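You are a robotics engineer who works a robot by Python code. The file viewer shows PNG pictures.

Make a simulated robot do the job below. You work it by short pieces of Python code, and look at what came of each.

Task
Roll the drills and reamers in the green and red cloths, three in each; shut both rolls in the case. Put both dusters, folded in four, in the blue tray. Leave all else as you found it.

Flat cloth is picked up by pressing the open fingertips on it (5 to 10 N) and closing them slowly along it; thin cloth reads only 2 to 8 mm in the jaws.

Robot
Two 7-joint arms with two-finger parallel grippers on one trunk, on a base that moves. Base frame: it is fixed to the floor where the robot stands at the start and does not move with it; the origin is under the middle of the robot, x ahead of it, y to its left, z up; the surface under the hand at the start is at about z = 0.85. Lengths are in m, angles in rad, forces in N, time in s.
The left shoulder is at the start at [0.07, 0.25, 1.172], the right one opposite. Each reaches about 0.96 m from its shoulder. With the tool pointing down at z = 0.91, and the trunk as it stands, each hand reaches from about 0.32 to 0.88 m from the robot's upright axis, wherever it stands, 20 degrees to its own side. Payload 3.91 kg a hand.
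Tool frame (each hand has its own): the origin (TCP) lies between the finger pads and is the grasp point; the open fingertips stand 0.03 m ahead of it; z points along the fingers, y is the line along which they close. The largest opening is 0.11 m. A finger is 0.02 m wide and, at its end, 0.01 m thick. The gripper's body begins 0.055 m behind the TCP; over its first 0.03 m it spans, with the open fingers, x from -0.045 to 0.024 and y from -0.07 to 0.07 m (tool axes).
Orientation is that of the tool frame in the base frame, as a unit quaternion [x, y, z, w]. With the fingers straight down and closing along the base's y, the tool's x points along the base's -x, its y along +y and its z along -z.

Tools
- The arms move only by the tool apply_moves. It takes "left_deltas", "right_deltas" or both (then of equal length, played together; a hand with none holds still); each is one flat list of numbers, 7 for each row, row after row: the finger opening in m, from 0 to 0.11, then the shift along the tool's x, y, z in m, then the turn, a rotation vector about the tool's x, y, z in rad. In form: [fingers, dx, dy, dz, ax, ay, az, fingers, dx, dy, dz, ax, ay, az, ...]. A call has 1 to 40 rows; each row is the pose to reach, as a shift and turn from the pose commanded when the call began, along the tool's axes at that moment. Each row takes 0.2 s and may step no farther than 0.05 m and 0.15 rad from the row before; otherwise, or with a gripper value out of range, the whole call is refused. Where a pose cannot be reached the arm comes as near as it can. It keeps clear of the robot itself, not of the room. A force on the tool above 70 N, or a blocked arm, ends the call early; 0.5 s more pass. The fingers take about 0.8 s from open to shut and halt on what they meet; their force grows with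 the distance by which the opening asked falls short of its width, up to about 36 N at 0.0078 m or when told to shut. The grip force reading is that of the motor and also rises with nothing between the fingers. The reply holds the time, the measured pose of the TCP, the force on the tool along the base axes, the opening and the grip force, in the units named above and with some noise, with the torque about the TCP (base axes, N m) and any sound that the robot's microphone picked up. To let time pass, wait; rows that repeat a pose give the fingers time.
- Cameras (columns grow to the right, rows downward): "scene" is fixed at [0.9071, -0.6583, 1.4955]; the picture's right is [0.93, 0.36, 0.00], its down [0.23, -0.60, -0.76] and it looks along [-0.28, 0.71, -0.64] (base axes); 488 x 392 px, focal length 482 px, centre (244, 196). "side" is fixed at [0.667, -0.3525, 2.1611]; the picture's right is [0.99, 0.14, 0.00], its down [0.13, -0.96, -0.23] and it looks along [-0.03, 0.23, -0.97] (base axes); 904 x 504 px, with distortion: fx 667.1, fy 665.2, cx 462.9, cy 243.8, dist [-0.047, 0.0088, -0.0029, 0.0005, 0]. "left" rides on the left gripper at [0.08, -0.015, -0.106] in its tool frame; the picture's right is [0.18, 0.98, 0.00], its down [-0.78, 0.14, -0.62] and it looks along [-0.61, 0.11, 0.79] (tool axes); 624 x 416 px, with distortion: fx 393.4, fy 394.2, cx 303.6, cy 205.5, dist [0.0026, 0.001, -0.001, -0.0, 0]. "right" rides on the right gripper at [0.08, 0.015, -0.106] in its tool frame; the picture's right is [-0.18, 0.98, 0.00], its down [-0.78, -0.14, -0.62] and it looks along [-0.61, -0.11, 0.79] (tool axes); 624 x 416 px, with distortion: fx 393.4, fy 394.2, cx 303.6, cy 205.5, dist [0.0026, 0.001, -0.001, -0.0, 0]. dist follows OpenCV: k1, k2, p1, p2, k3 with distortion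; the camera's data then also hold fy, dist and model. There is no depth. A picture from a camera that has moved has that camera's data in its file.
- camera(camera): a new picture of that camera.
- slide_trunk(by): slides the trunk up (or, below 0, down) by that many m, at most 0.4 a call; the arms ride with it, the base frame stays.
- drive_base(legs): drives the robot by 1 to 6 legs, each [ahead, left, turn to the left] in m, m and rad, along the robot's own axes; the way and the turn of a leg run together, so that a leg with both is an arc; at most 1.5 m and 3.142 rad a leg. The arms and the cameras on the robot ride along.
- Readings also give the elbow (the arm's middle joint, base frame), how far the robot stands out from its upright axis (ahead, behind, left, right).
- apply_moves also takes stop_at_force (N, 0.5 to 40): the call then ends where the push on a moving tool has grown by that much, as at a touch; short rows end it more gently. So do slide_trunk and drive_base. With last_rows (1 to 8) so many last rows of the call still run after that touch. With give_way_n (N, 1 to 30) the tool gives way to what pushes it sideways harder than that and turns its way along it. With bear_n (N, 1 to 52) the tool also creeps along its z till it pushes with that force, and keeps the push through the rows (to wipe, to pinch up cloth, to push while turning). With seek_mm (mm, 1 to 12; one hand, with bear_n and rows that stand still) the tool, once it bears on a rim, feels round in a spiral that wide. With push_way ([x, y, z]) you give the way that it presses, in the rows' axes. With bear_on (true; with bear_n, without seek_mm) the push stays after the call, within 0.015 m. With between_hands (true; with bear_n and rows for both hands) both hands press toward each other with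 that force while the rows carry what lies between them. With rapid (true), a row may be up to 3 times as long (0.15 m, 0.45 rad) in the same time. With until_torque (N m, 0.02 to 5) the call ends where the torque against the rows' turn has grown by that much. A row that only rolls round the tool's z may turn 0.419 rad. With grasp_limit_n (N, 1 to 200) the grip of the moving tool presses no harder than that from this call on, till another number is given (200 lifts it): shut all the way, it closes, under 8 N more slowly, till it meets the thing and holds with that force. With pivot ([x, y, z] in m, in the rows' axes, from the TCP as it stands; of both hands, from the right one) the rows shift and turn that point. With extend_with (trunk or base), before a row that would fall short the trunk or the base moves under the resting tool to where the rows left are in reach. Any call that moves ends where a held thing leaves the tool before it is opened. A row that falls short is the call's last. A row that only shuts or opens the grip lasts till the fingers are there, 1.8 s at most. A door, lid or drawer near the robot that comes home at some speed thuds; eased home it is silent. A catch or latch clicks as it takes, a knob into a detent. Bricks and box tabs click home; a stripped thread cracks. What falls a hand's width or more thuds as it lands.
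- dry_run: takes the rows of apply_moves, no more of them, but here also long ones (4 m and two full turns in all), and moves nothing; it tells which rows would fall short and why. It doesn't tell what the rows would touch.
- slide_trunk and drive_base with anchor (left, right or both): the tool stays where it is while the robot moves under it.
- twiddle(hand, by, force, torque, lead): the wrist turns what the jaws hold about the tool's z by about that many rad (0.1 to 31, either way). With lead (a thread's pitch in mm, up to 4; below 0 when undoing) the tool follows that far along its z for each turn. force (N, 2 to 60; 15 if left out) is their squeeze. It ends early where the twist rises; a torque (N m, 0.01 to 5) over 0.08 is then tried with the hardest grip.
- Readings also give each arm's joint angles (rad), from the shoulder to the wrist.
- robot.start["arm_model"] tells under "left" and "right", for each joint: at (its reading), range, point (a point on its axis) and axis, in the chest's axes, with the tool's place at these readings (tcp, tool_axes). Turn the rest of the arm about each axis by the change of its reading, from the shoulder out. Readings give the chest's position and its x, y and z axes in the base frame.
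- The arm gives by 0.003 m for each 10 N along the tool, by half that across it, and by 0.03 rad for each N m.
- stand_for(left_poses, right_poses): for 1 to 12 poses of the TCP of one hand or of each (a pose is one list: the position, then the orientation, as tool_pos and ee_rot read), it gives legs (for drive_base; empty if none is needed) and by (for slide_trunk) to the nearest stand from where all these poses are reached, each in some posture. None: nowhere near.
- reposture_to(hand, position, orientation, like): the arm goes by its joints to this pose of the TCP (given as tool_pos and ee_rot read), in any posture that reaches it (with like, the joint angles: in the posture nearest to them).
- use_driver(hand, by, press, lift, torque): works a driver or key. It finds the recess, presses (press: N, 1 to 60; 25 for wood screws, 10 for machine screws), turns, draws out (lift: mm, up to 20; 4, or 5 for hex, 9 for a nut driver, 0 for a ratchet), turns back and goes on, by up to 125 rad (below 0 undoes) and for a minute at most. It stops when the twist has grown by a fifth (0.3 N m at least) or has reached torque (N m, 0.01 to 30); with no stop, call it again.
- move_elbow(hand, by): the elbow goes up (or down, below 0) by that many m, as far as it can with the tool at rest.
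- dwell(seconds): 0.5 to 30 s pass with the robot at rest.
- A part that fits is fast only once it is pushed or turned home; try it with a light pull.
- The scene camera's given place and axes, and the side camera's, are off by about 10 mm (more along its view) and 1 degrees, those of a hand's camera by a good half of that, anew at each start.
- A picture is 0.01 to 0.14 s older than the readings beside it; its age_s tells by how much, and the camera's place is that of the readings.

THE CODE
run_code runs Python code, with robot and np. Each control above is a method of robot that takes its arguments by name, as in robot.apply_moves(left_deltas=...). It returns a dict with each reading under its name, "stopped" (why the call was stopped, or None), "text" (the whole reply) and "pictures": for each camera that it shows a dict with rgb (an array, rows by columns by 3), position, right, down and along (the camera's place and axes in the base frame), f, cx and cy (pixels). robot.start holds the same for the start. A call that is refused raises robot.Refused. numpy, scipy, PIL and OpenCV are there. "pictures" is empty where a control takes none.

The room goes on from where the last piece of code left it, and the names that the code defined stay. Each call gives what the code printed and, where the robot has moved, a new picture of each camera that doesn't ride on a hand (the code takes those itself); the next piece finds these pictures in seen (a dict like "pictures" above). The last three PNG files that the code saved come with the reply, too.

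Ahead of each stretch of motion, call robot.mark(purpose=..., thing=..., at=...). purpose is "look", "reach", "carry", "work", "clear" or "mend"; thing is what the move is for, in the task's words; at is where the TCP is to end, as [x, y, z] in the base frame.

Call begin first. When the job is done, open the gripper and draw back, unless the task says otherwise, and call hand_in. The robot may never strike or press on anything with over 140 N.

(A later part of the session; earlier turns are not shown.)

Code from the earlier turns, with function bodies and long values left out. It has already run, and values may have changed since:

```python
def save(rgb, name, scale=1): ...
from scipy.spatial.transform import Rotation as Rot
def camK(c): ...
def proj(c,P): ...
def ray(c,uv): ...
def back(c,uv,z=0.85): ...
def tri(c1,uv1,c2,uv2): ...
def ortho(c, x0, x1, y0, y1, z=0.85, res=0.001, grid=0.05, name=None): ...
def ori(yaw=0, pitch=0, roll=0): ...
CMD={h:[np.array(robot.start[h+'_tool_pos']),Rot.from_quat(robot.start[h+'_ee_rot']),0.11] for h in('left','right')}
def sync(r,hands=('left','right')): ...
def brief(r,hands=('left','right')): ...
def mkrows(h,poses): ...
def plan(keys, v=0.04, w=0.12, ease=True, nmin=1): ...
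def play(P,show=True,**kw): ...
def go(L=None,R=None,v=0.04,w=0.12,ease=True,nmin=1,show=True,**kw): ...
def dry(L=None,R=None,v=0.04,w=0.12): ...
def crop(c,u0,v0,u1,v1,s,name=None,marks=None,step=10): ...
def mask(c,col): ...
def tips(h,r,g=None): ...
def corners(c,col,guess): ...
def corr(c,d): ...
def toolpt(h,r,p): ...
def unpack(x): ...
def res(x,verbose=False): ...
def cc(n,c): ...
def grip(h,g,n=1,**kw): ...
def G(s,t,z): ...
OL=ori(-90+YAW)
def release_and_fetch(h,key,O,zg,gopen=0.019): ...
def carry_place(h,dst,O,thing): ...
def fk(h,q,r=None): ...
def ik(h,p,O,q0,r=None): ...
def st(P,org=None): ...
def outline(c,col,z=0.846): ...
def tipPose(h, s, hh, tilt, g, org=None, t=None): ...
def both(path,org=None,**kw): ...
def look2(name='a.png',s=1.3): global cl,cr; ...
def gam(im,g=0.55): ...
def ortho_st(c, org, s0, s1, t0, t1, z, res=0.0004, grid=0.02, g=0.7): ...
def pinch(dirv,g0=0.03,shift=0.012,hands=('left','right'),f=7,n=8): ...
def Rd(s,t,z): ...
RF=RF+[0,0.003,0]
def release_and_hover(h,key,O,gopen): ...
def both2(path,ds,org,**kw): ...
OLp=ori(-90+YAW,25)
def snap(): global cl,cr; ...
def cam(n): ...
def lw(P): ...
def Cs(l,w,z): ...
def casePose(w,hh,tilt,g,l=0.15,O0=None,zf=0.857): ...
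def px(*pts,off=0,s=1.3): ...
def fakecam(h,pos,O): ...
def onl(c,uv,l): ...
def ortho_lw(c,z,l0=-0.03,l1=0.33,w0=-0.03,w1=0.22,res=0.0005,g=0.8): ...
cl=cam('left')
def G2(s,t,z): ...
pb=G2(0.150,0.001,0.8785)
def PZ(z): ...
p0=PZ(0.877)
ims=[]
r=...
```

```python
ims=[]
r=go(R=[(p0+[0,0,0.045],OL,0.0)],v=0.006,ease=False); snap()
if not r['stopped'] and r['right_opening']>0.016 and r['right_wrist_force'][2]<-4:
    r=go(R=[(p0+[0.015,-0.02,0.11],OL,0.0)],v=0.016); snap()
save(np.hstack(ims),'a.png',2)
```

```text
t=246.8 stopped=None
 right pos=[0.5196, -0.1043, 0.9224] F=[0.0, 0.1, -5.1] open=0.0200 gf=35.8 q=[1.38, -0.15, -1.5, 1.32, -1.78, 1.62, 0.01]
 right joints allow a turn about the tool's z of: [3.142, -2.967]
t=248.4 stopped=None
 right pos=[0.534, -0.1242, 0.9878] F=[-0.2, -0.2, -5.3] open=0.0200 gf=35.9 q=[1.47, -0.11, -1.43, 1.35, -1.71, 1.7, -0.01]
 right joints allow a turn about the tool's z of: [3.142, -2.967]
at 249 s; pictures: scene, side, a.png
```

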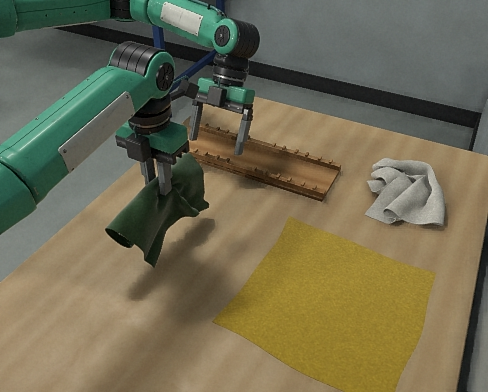

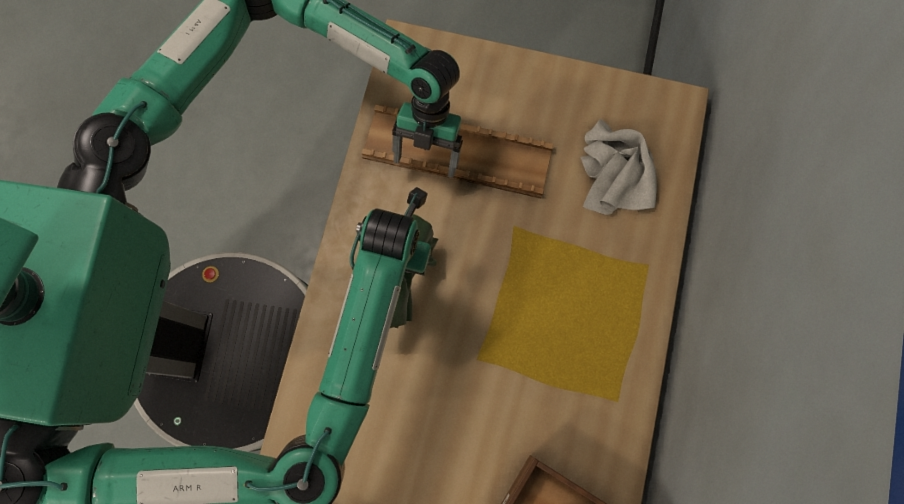

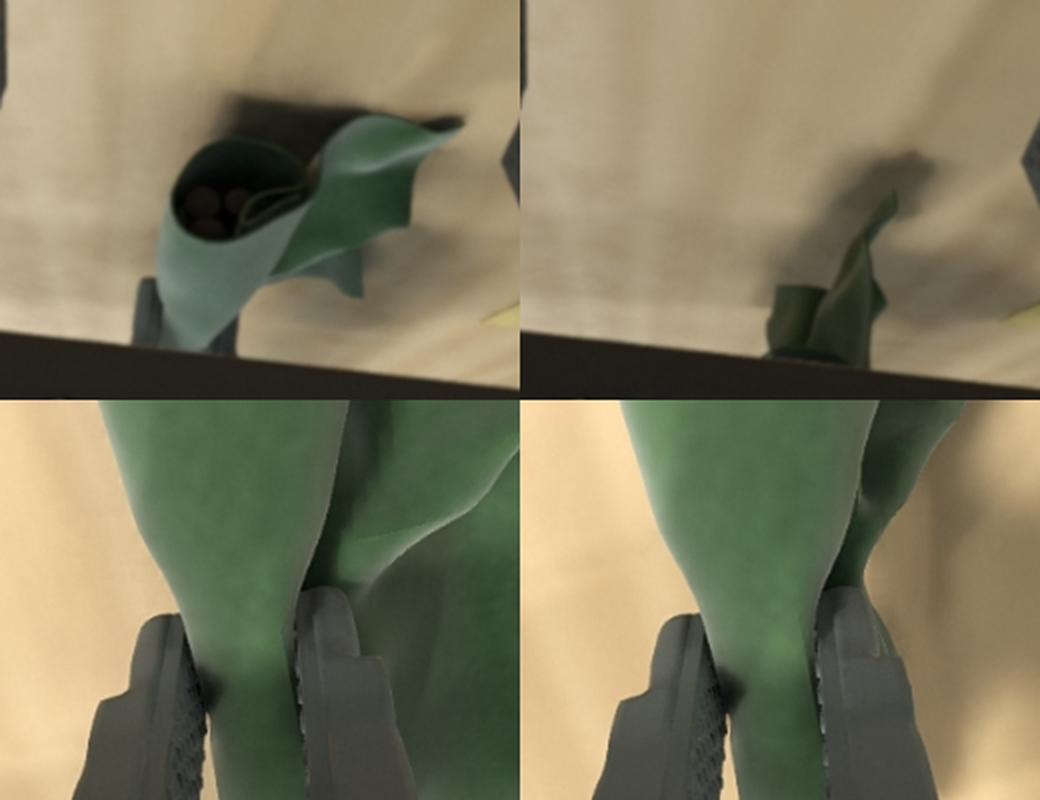

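```python
KR=[(np.array([0.60,-0.33,0.995]),ori(-104),0.0),casePose(-0.06,0.112,0,0),casePose(0.025,0.103,3,0),casePose(0.05,0.075,5,0),casePose(0.07,0.048,7,0),casePose(0.086,0.026,8,0)]
d=dry(R=KR)
r=go(R=KR,v=[0.035,0.035,0.025,0.016,0.014,0.012])
cr=cam('right'); c1_=cr
if not r['stopped']:
    r=go(R=[casePose(0.090,0.0,8,0)],v=0.004,ease=False,stop_at_force=3)
    cr=cam('right')
    tip=np.array(r['right_tool_pos'])+Rot.from_quat(r['right_ee_rot']).apply([0,0,0.03]); print(lw(tip),tip[2]-0.857)
save(np.hstack([c1_['rgb'],cr['rgb']]),'a.png',1.4)
```

```text
19 rows: every row is in reach
t=254.7 stopped=None
 right pos=[0.8344, -0.6005, 0.9123] F=[0.0, 0.0, -4.2] open=0.0198 gf=35.1 q=[1.43, 0.37, -1.41, 0.68, -1.83, 1.43, -0.83]
 right joints allow a turn about the tool's z of: [3.84, -2.094]
t=255.8 stopped=stopped in row 3 (right hand): the force on the tool changed by as much as was asked; the commanded pose now lies on the row's line, as far along as the tool got
 right pos=[0.834, -0.6001, 0.9093] F=[-0.3, 0.1, -2.5] open=0.0198 gf=35.7 q=[1.42, 0.37, -1.41, 0.68, -1.83, 1.42, -0.83]
 right joints allow a turn about the tool's z of: [3.84, -2.094] | stopped in row 3 (right hand): the force on the tool changed by as much as was asked; the commanded pose now lies on the row's line, as far along as the tool got
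[[0.1508 0.0869]] 0.022588522701359803
at 256 s; pictures: scene, side, a.png
```

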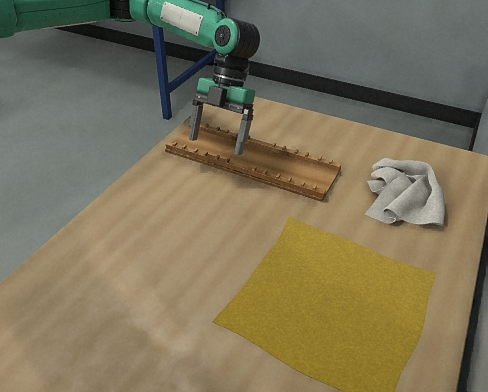

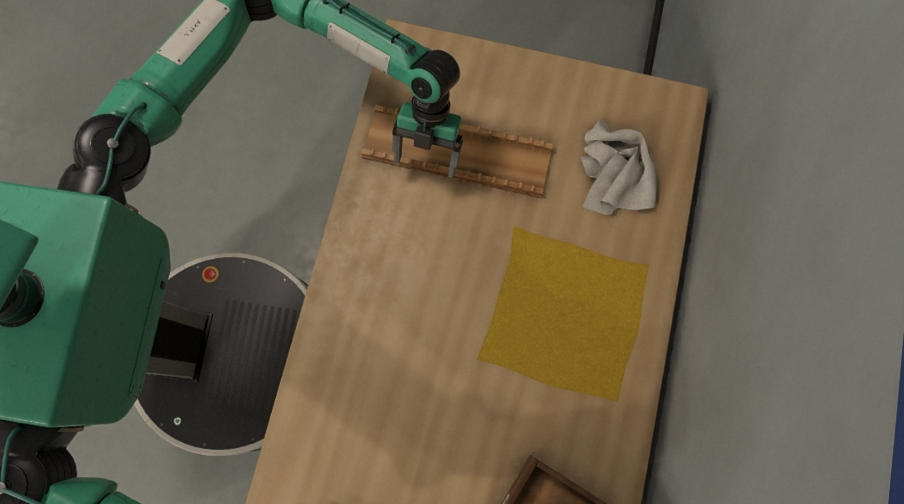

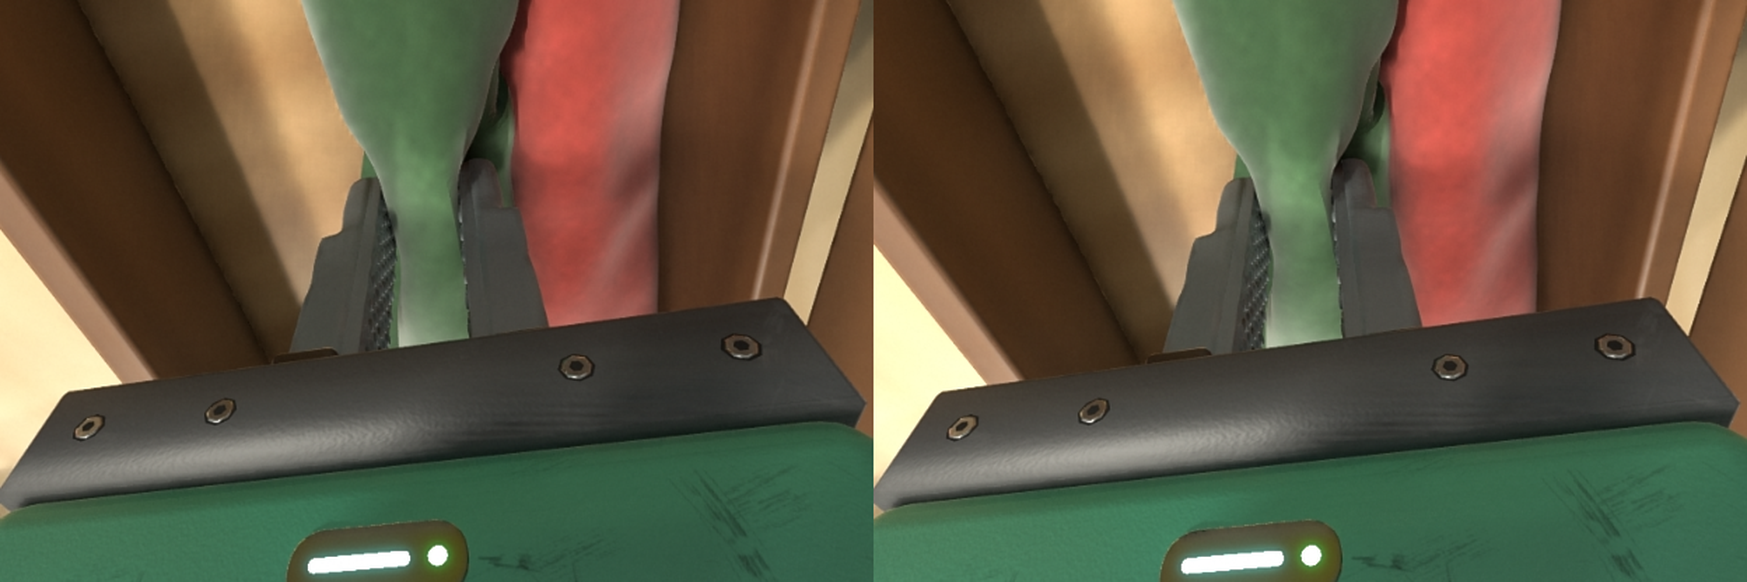

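```python
robot.mark(purpose='mend',thing='green roll',at=casePose(0.088,0.02,8,0)[0].tolist())
r=go(R=[casePose(0.078,0.06,6,0),casePose(0.055,0.088,3,0),casePose(0.035,0.086,2,0)],v=[0.018,0.016,0.012])
c0_=cam('right')
r=go(R=[casePose(0.036,0.074,2,0),casePose(0.064,0.05,5,0),casePose(0.090,0.028,6,0)],v=[0.008,0.011,0.011])
cr=cam('right'); c1_=cr
if not r['stopped']:
    r=go(R=[casePose(0.093,0.0,6,0)],v=0.004,ease=False,stop_at_force=3)
    cr=cam('right')
    tip=np.array(r['right_tool_pos'])+Rot.from_quat(r['right_ee_rot']).apply([0,0,0.03]); print(lw(tip),tip[2]-0.857)
save(np.hstack([c0_['rgb'],cr['rgb']]),'a.png',1.4)
```

```text
t=257.5 stopped=None
 right pos=[0.7895, -0.5801, 0.9733] F=[-0.1, 0.0, -5.2] open=0.0198 gf=35.3 q=[1.48, 0.47, -1.38, 0.92, -1.76, 1.61, -0.7]
 right joints allow a turn about the tool's z of: [3.665, -2.269]
t=261.2 stopped=None
 right pos=[0.8384, -0.6009, 0.9144] F=[-0.5, 0.1, -4.8] open=0.0198 gf=35.9 q=[1.44, 0.33, -1.41, 0.58, -1.81, 1.45, -0.9]
 right joints allow a turn about the tool's z of: [3.84, -2.094]
t=262.6 stopped=stopped in row 4 (right hand): the force on the tool changed by as much as was asked; the commanded pose now lies on the row's line, as far along as the tool got
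 right pos=[0.839, -0.6012, 0.9067] F=[-0.3, -0.1, -2.7] open=0.0198 gf=35.7 q=[1.43, 0.32, -1.41, 0.56, -1.81, 1.44, -0.9]
 right joints allow a turn about the tool's z of: [3.84, -2.094] | stopped in row 4 (right hand): the force on the tool changed by as much as was asked; the commanded pose now lies on the row's line, as far along as the tool got
[[0.1498 0.0909]] 0.01985992158941452
at 263 s; pictures: scene, side, a.png
```

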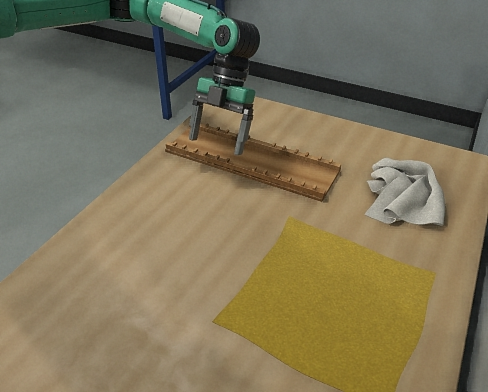

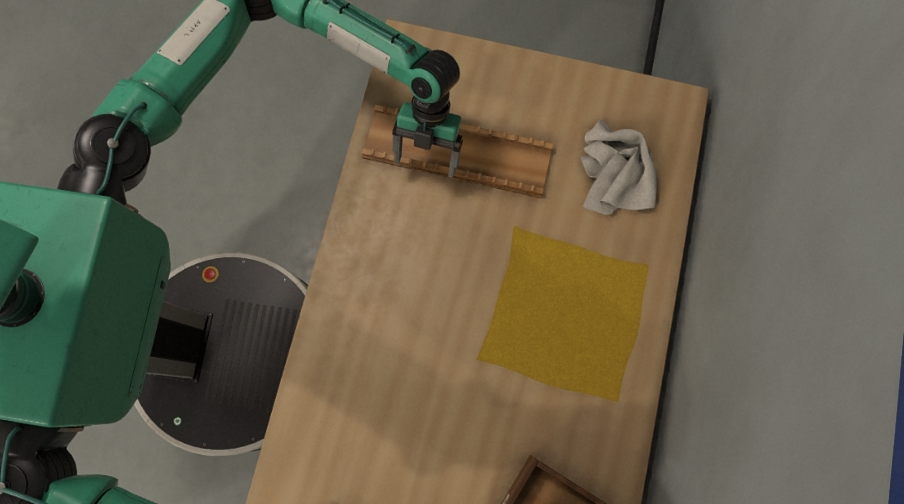

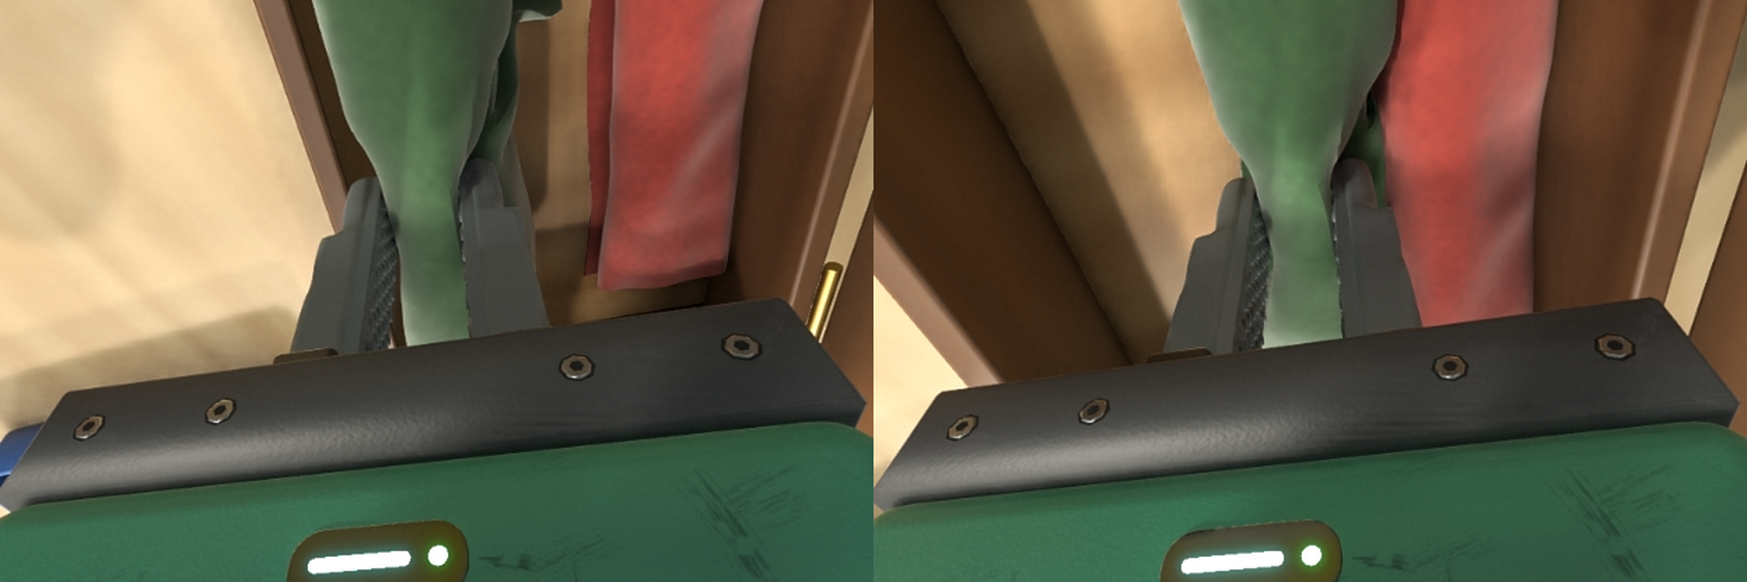

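```python
robot.mark(purpose='mend',thing='green roll',at=tipPose('right',0.09,0.02,0,0,org=RF,t=-0.005)[0].tolist())
def TR(s,h,g,t=-0.005): return tipPose('right',s,h,0,g,org=RF,t=t)
KR=[casePose(0.075,0.07,4,0),casePose(0.05,0.135,2,0),casePose(-0.04,0.14,0,0),TR(0.0,0.12,0,-0.02),TR(0.03,0.08,0),TR(0.082,0.03,0)]
KL=[(G2(0.15,0.18,0.95),OLp,0.1),(G2(0.14,0.12,0.955),OLp,0.1),(G2(0.13,0.05,0.955),OLp,0.1),(Rd(0.11,0.28,0.95),OLp,0.1),(Rd(0.10,0.24,0.945),OLp,0.1),(Rd(0.09,0.21,0.94),OLp,0.1)]
r=go(R=KR,L=KL,v=[0.022,0.03,0.035,0.035,0.025,0.018])
if not r['stopped']:
    r=go(R=[TR(0.092,0.008,0)],v=0.004,ease=False,stop_at_force=3)
print(st(CMD['right'][0],RF),CMD['right'][0][2]-0.8795)
look2('a.png')
```

```text
t=267.8 stopped=None
 left pos=[0.5748, -0.1821, 0.938] F=[0.0, -0.3, -0.3] open=0.0999 gf=0.1 q=[1.18, 0.72, -1.2, 1.79, 1.58, -1.38, -0.7]
 right pos=[0.5582, -0.3977, 0.9084] F=[0.4, -0.1, -4.9] open=0.0198 gf=36.6 q=[1.32, 0.54, -1.44, 1.8, -1.78, 1.61, -0.22]
 left joints allow a turn about the tool's z of: [2.269, -3.665] | right joints allow a turn about the tool's z of: [3.316, -2.793]
t=269.6 stopped=stopped in row 7 (right hand): the force on the tool changed by as much as was asked; the commanded pose now lies on the row's line, as far along as the tool got
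 right pos=[0.5516, -0.3959, 0.8944] F=[-0.1, 0.3, -3.0] open=0.0198 gf=35.2 q=[1.3, 0.54, -1.45, 1.81, -1.81, 1.6, -0.21]
 right joints allow a turn about the tool's z of: [3.316, -2.793] | stopped in row 7 (right hand): the force on the tool changed by as much as was asked; the commanded pose now lies on the row's line, as far along as the tool got
[[ 0.08934474 -0.00448461]] 0.014900000000000024
at 270 s; pictures: scene, side, a.png
```

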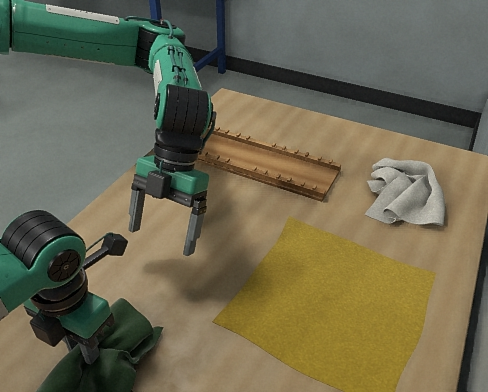

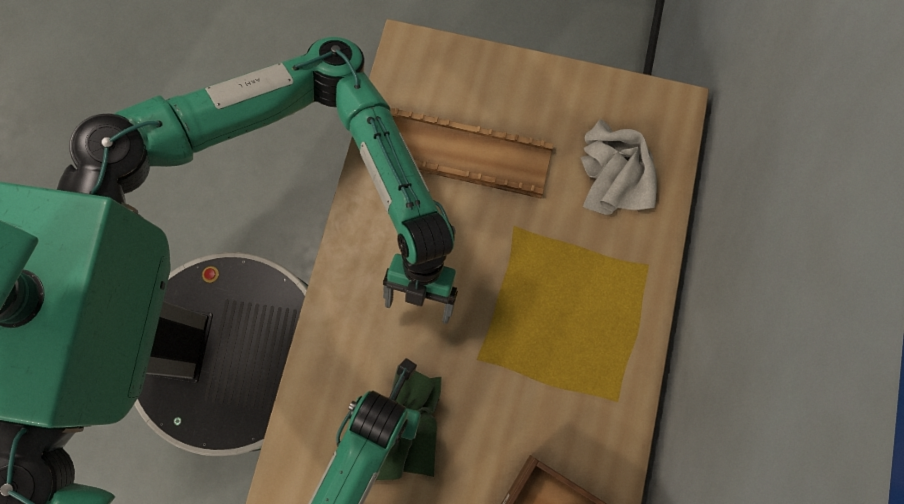

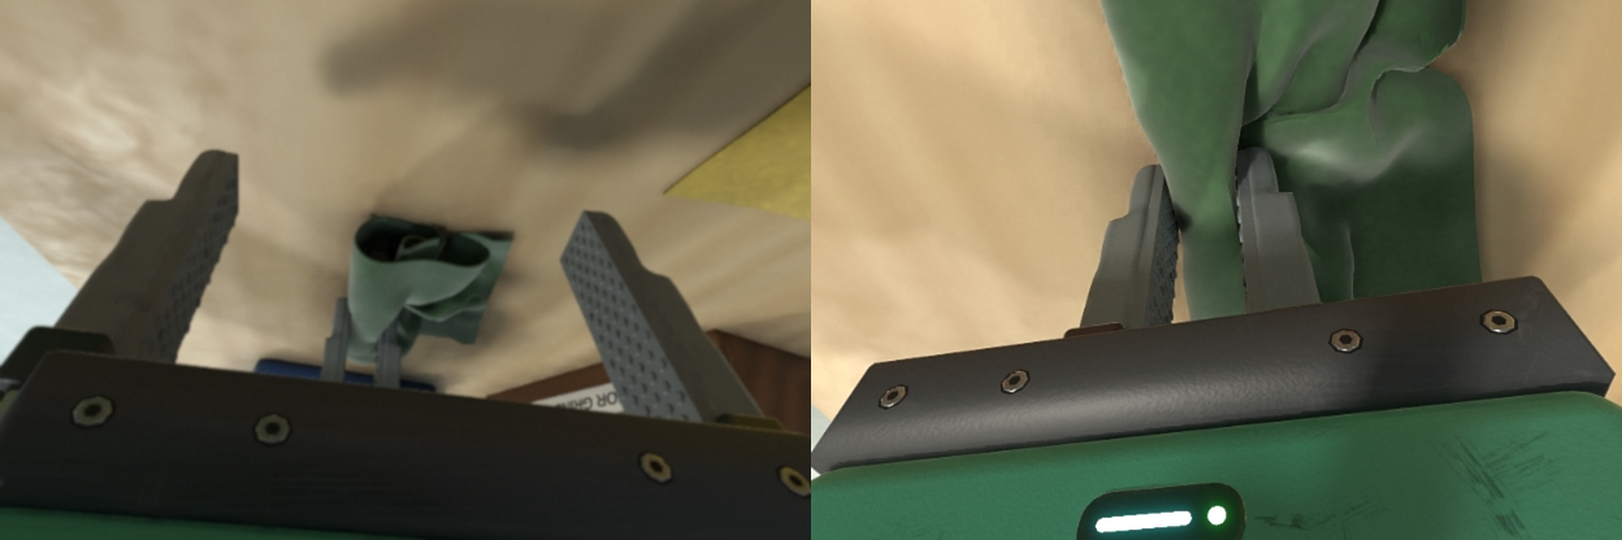

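```python
import inspect
look2('a.png',1.3)
sd=cc('side',robot.camera(camera='side')['pictures']['side']); sc=cc('scene',robot.camera(camera='scene')['pictures']['scene'])
save(sd['rgb'],'b.png',1.5); save(sc['rgb'],'c.png',2.2)
```

```text
at 270 s; pictures: a.png, b.png, c.png
```

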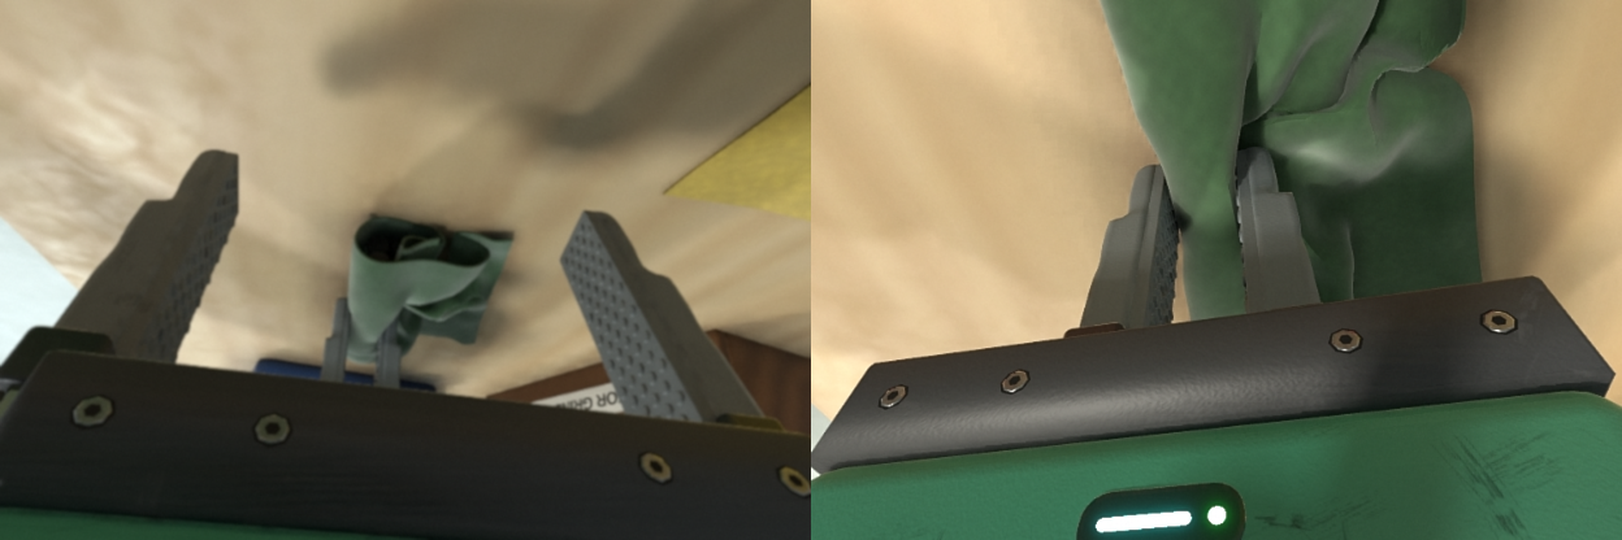

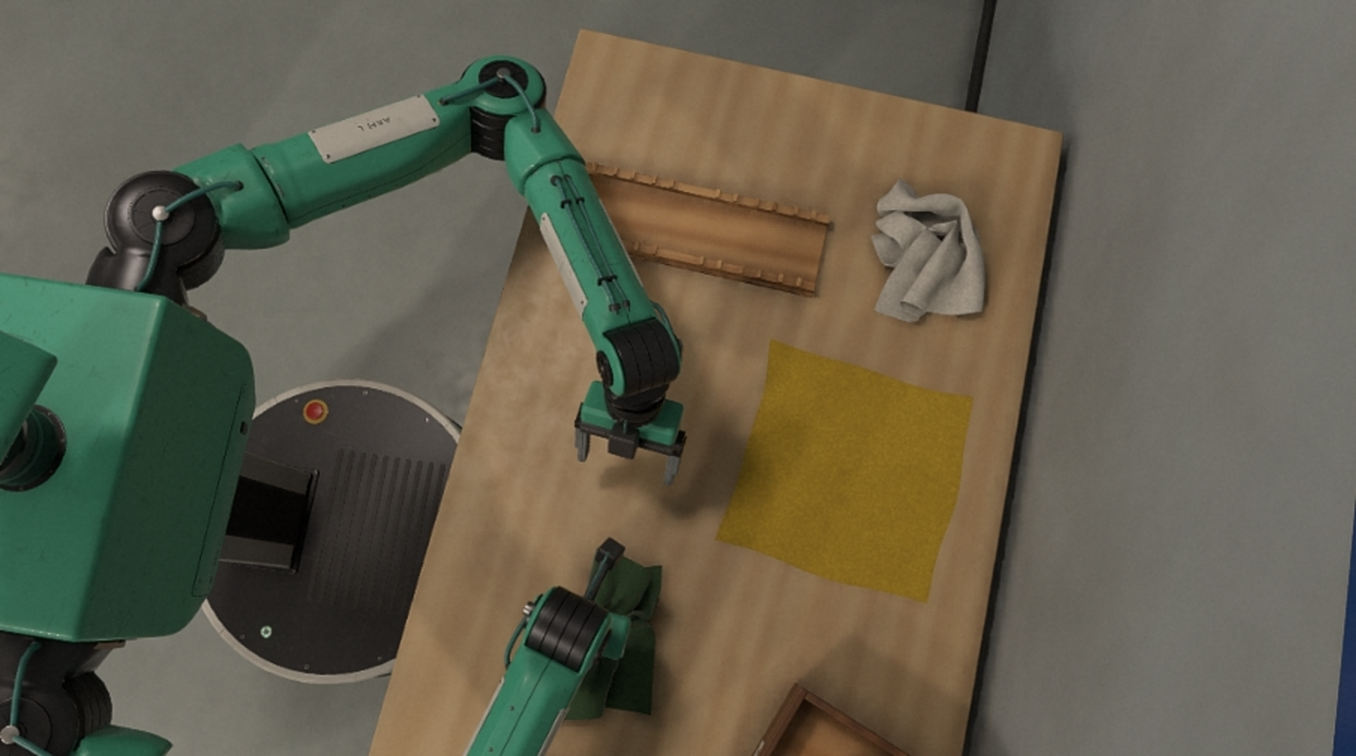

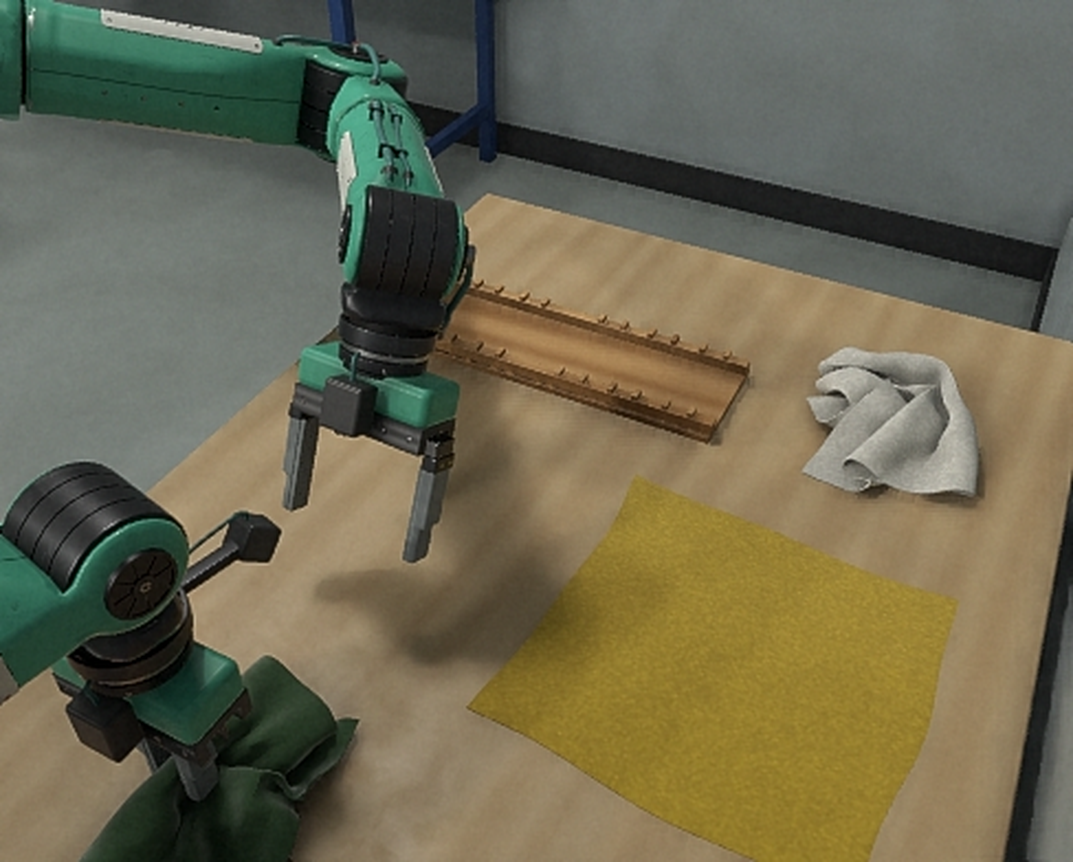

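```python
save(gam(np.asarray(cl['rgb'])[140:300,240:420],0.55),'a.png',6)
save(gam(np.asarray(sc['rgb'])[280:392,20:180],0.55),'b.png',6)
save(gam(np.asarray(sd['rgb'])[350:500,350:470],0.55),'c.png',6)
```

```text
at 270 s; pictures: a.png, b.png, c.png
```

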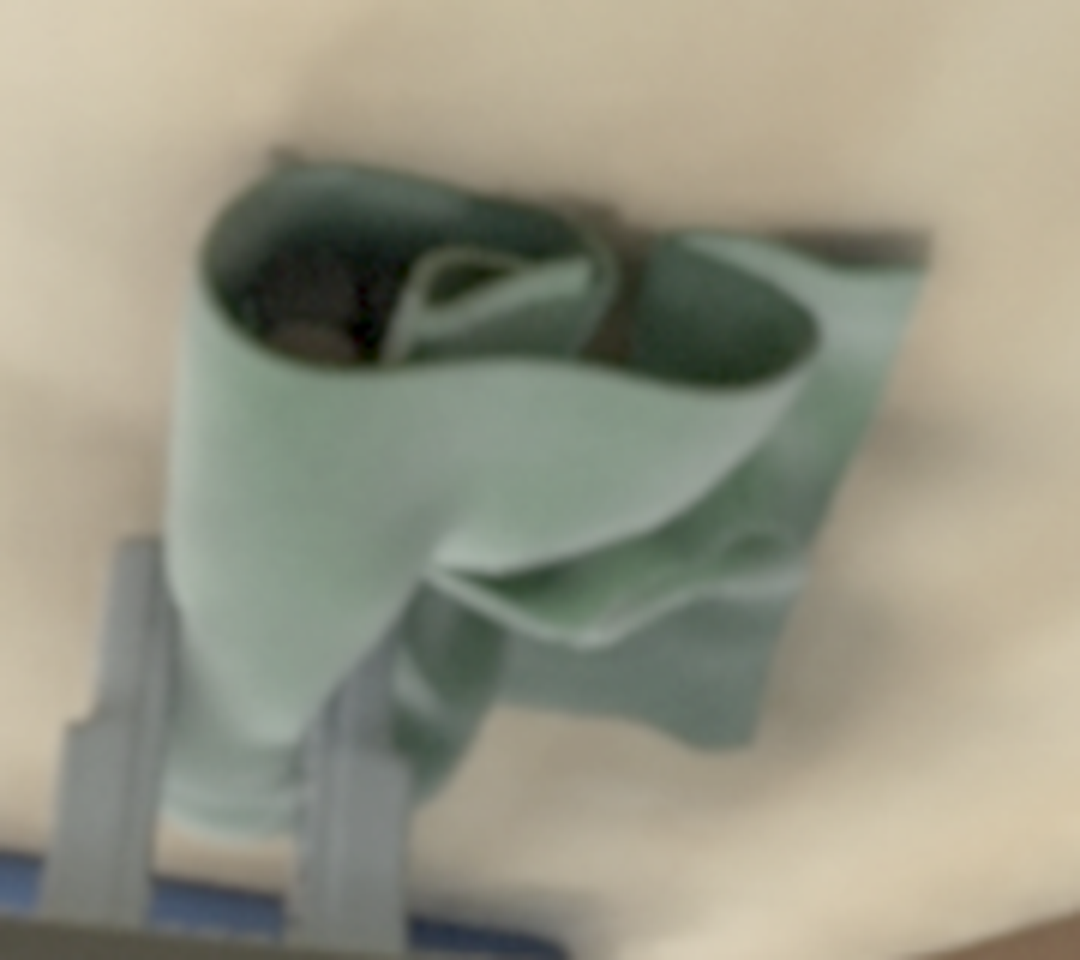

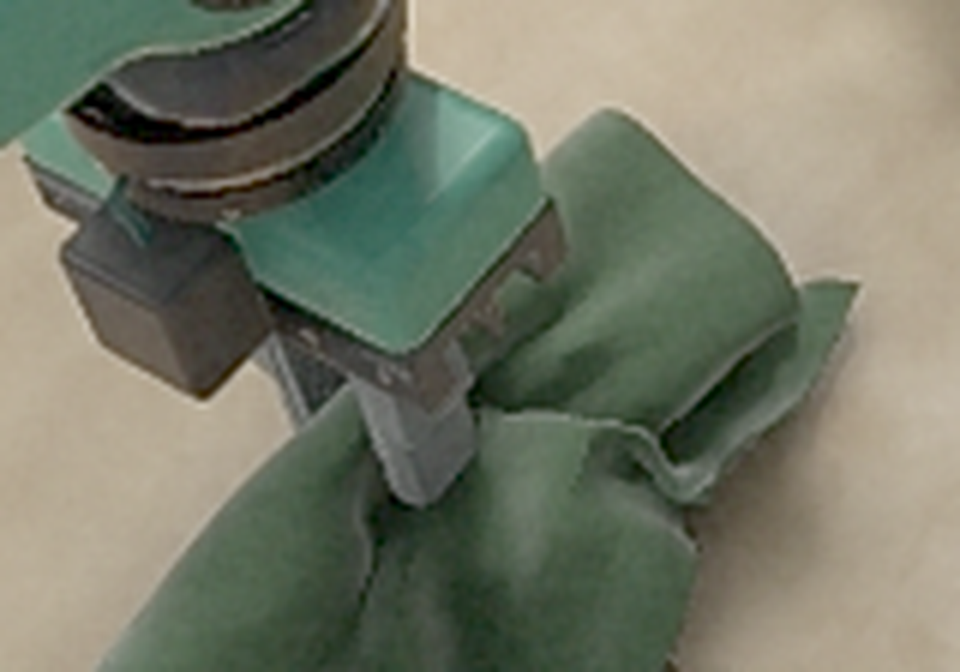

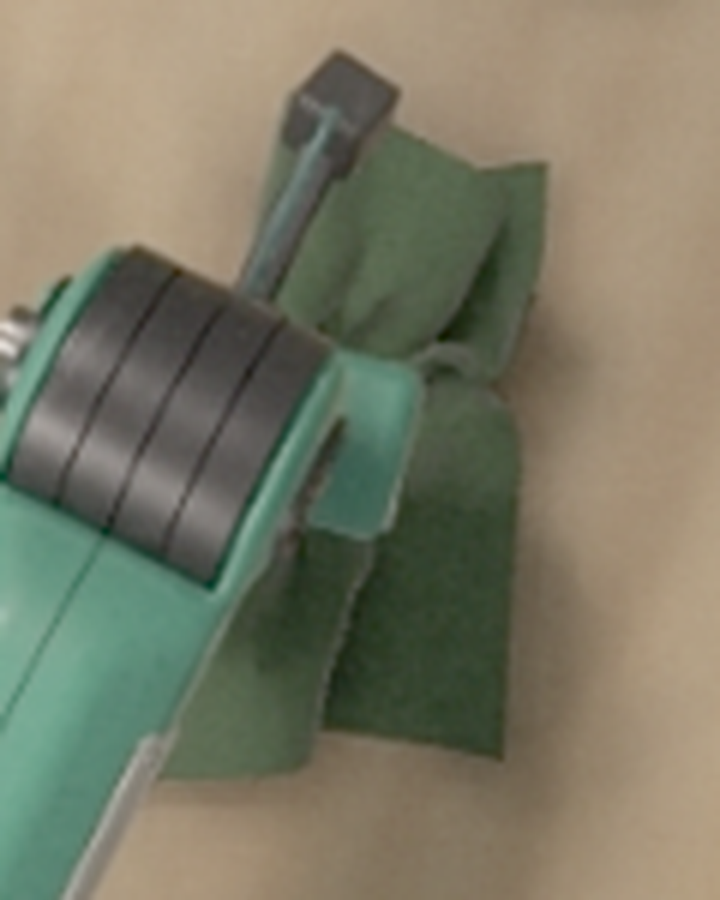

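```python
robot.mark(purpose='mend',thing='green roll',at=list(TR(0.089,0.035,0.075)[0]))
ims=[]
rows=[TR(0.089,0.015-0.001*i,0.012+0.003*i) for i in range(1,9)]
r=play({'right':rows}); snap()
rows=[TR(0.089,0.007,0.036+0.004*i) for i in range(1,8)]
r=play({'right':rows}); snap()
r=go(R=[TR(0.089,0.045,0.072)],v=0.012); snap()
save(np.hstack([gam(i,0.6) for i in ims]),'a.png',2)
save(gam(np.asarray(cl['rgb'])[140:300,240:420],0.55),'b.png',6)
```

```text
t=272.1 stopped=None
 right pos=[0.552, -0.397, 0.8862] F=[-0.3, 0.3, 0.5] open=0.0363 gf=0.7 q=[1.29, 0.54, -1.46, 1.8, -1.82, 1.59, -0.22]
 right joints allow a turn about the tool's z of: [3.316, -2.793]
t=274.0 stopped=None
 right pos=[0.5519, -0.3969, 0.8861] F=[0.2, -0.3, 0.2] open=0.0638 gf=0.0 q=[1.29, 0.54, -1.46, 1.8, -1.82, 1.59, -0.22]
 right joints allow a turn about the tool's z of: [3.316, -2.793]
t=275.2 stopped=None
 right pos=[0.5521, -0.3971, 0.9241] F=[0.0, -0.3, 0.2] open=0.0717 gf=0.1 q=[1.34, 0.54, -1.43, 1.82, -1.76, 1.64, -0.2]
 right joints allow a turn about the tool's z of: [3.316, -2.793]
at 275 s; pictures: scene, side, a.png, b.png
```

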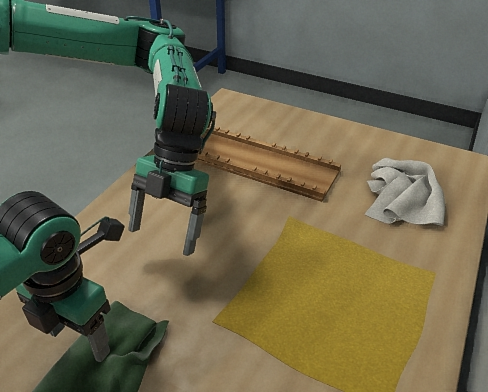

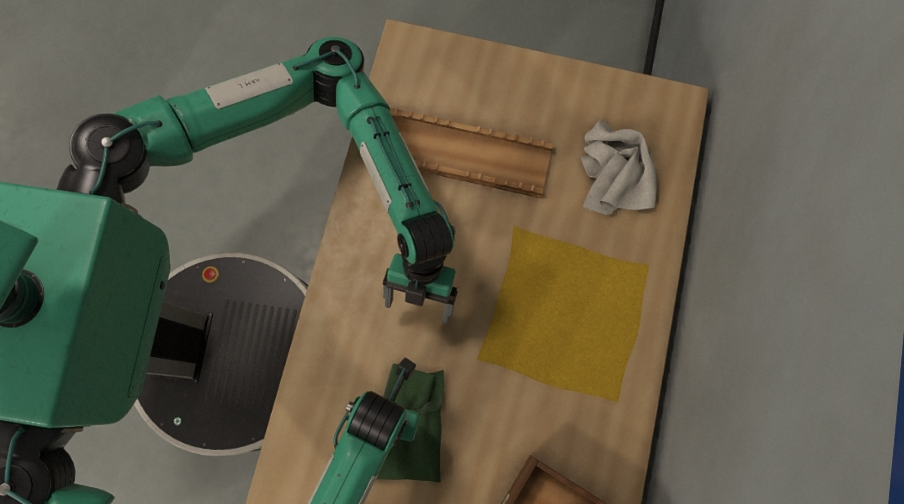

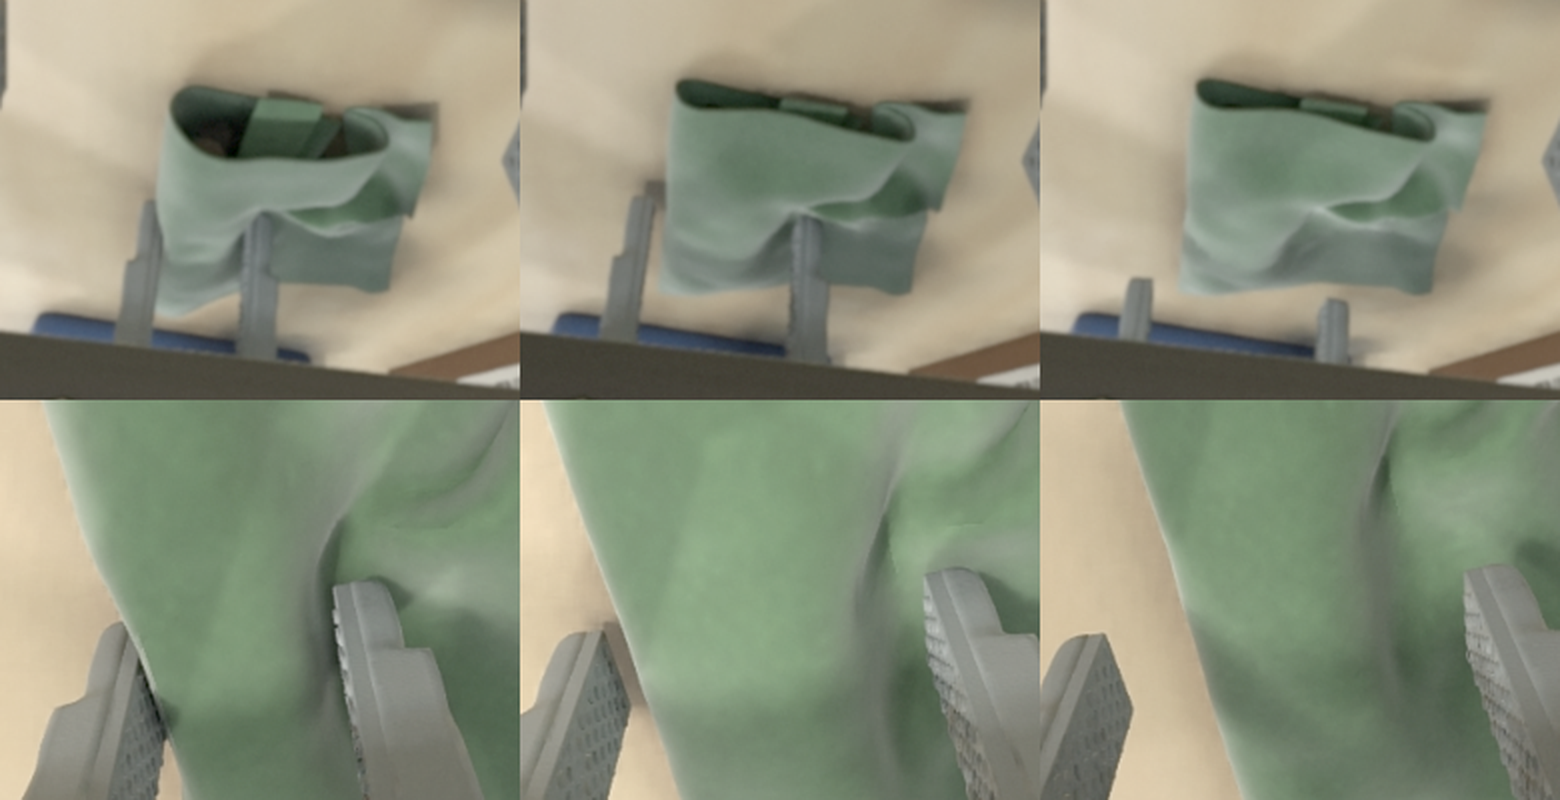

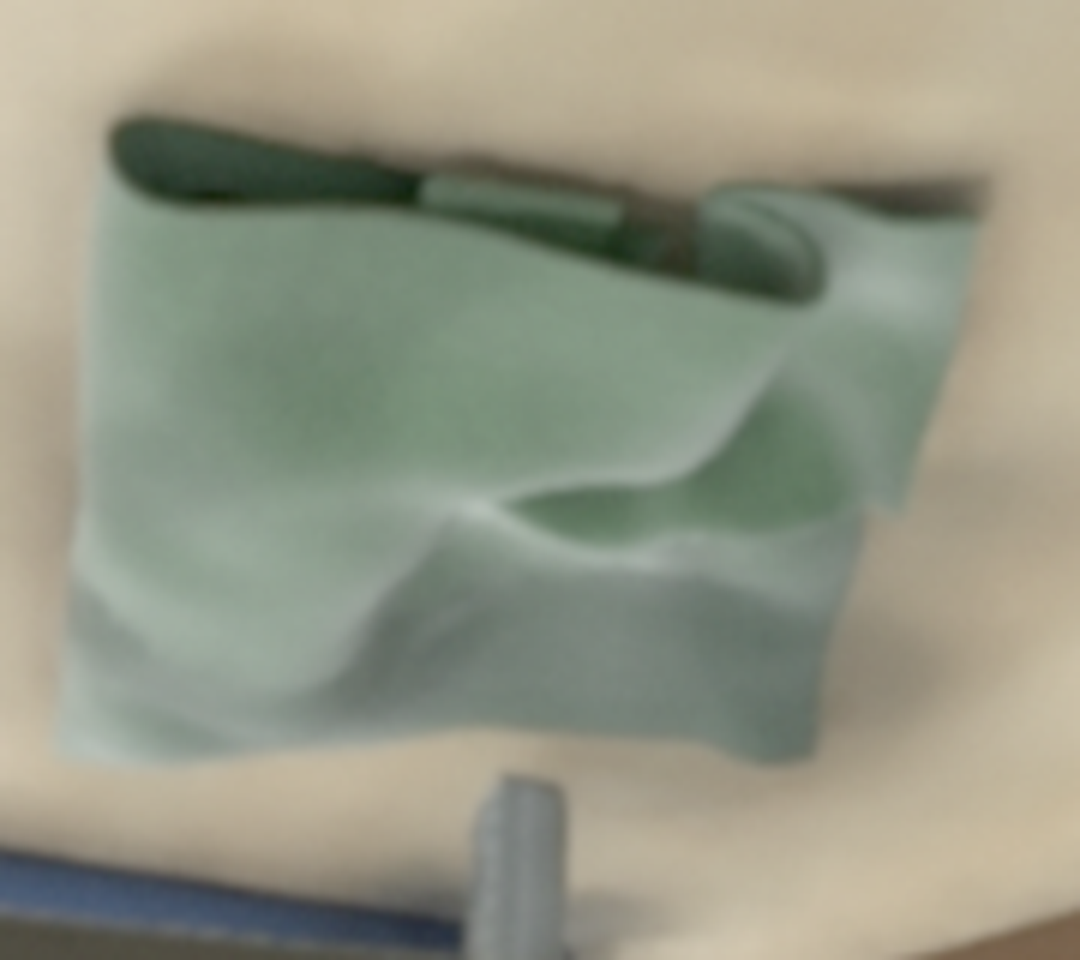

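```python
sd=cc('side',seen['side']); sc=cc('scene',seen['scene'])
s0=cc('side',robot.start['pictures']['side'])
ortho(s0,0.3,1.1,-0.6,0.35,z=0.847,res=0.001,name='a.png')
im1=ortho_st(sd,RF,-0.04,0.16,-0.14,0.14,0.853,res=0.0004)
im2=ortho_st(cr,RF,-0.04,0.16,-0.14,0.14,0.858,res=0.0004)
im3=ortho_st(sc,RF,-0.04,0.16,-0.14,0.14,0.853,res=0.0004)
save(np.hstack([im1,im2,im3]),'b.png')
def Pz(u,v): return (240+u/6,140+v/6)
for nm,(u,v),z in [('near fold',(110,150),0.851),('flap near',(425,185),0.853),('flap far',(620,210),0.853),('bottom far',(690,240),0.848),('S near',(705,195),0.85),('S far',(825,280),0.86),('tail',(980,220),0.852)]:
    P=back(cl,Pz(u,v),z) if True else None
    print(nm,np.round(st(P,RF),3))
```

```text
near fold [[0.115 0.094]]
flap near [[0.08 0.1 ]]
flap far [[0.057 0.1  ]]
bottom far [[0.046 0.088]]
S near [[0.048 0.101]]
S far [[0.034 0.103]]
tail [[0.017 0.107]]
at 275 s; pictures: a.png, b.png
```

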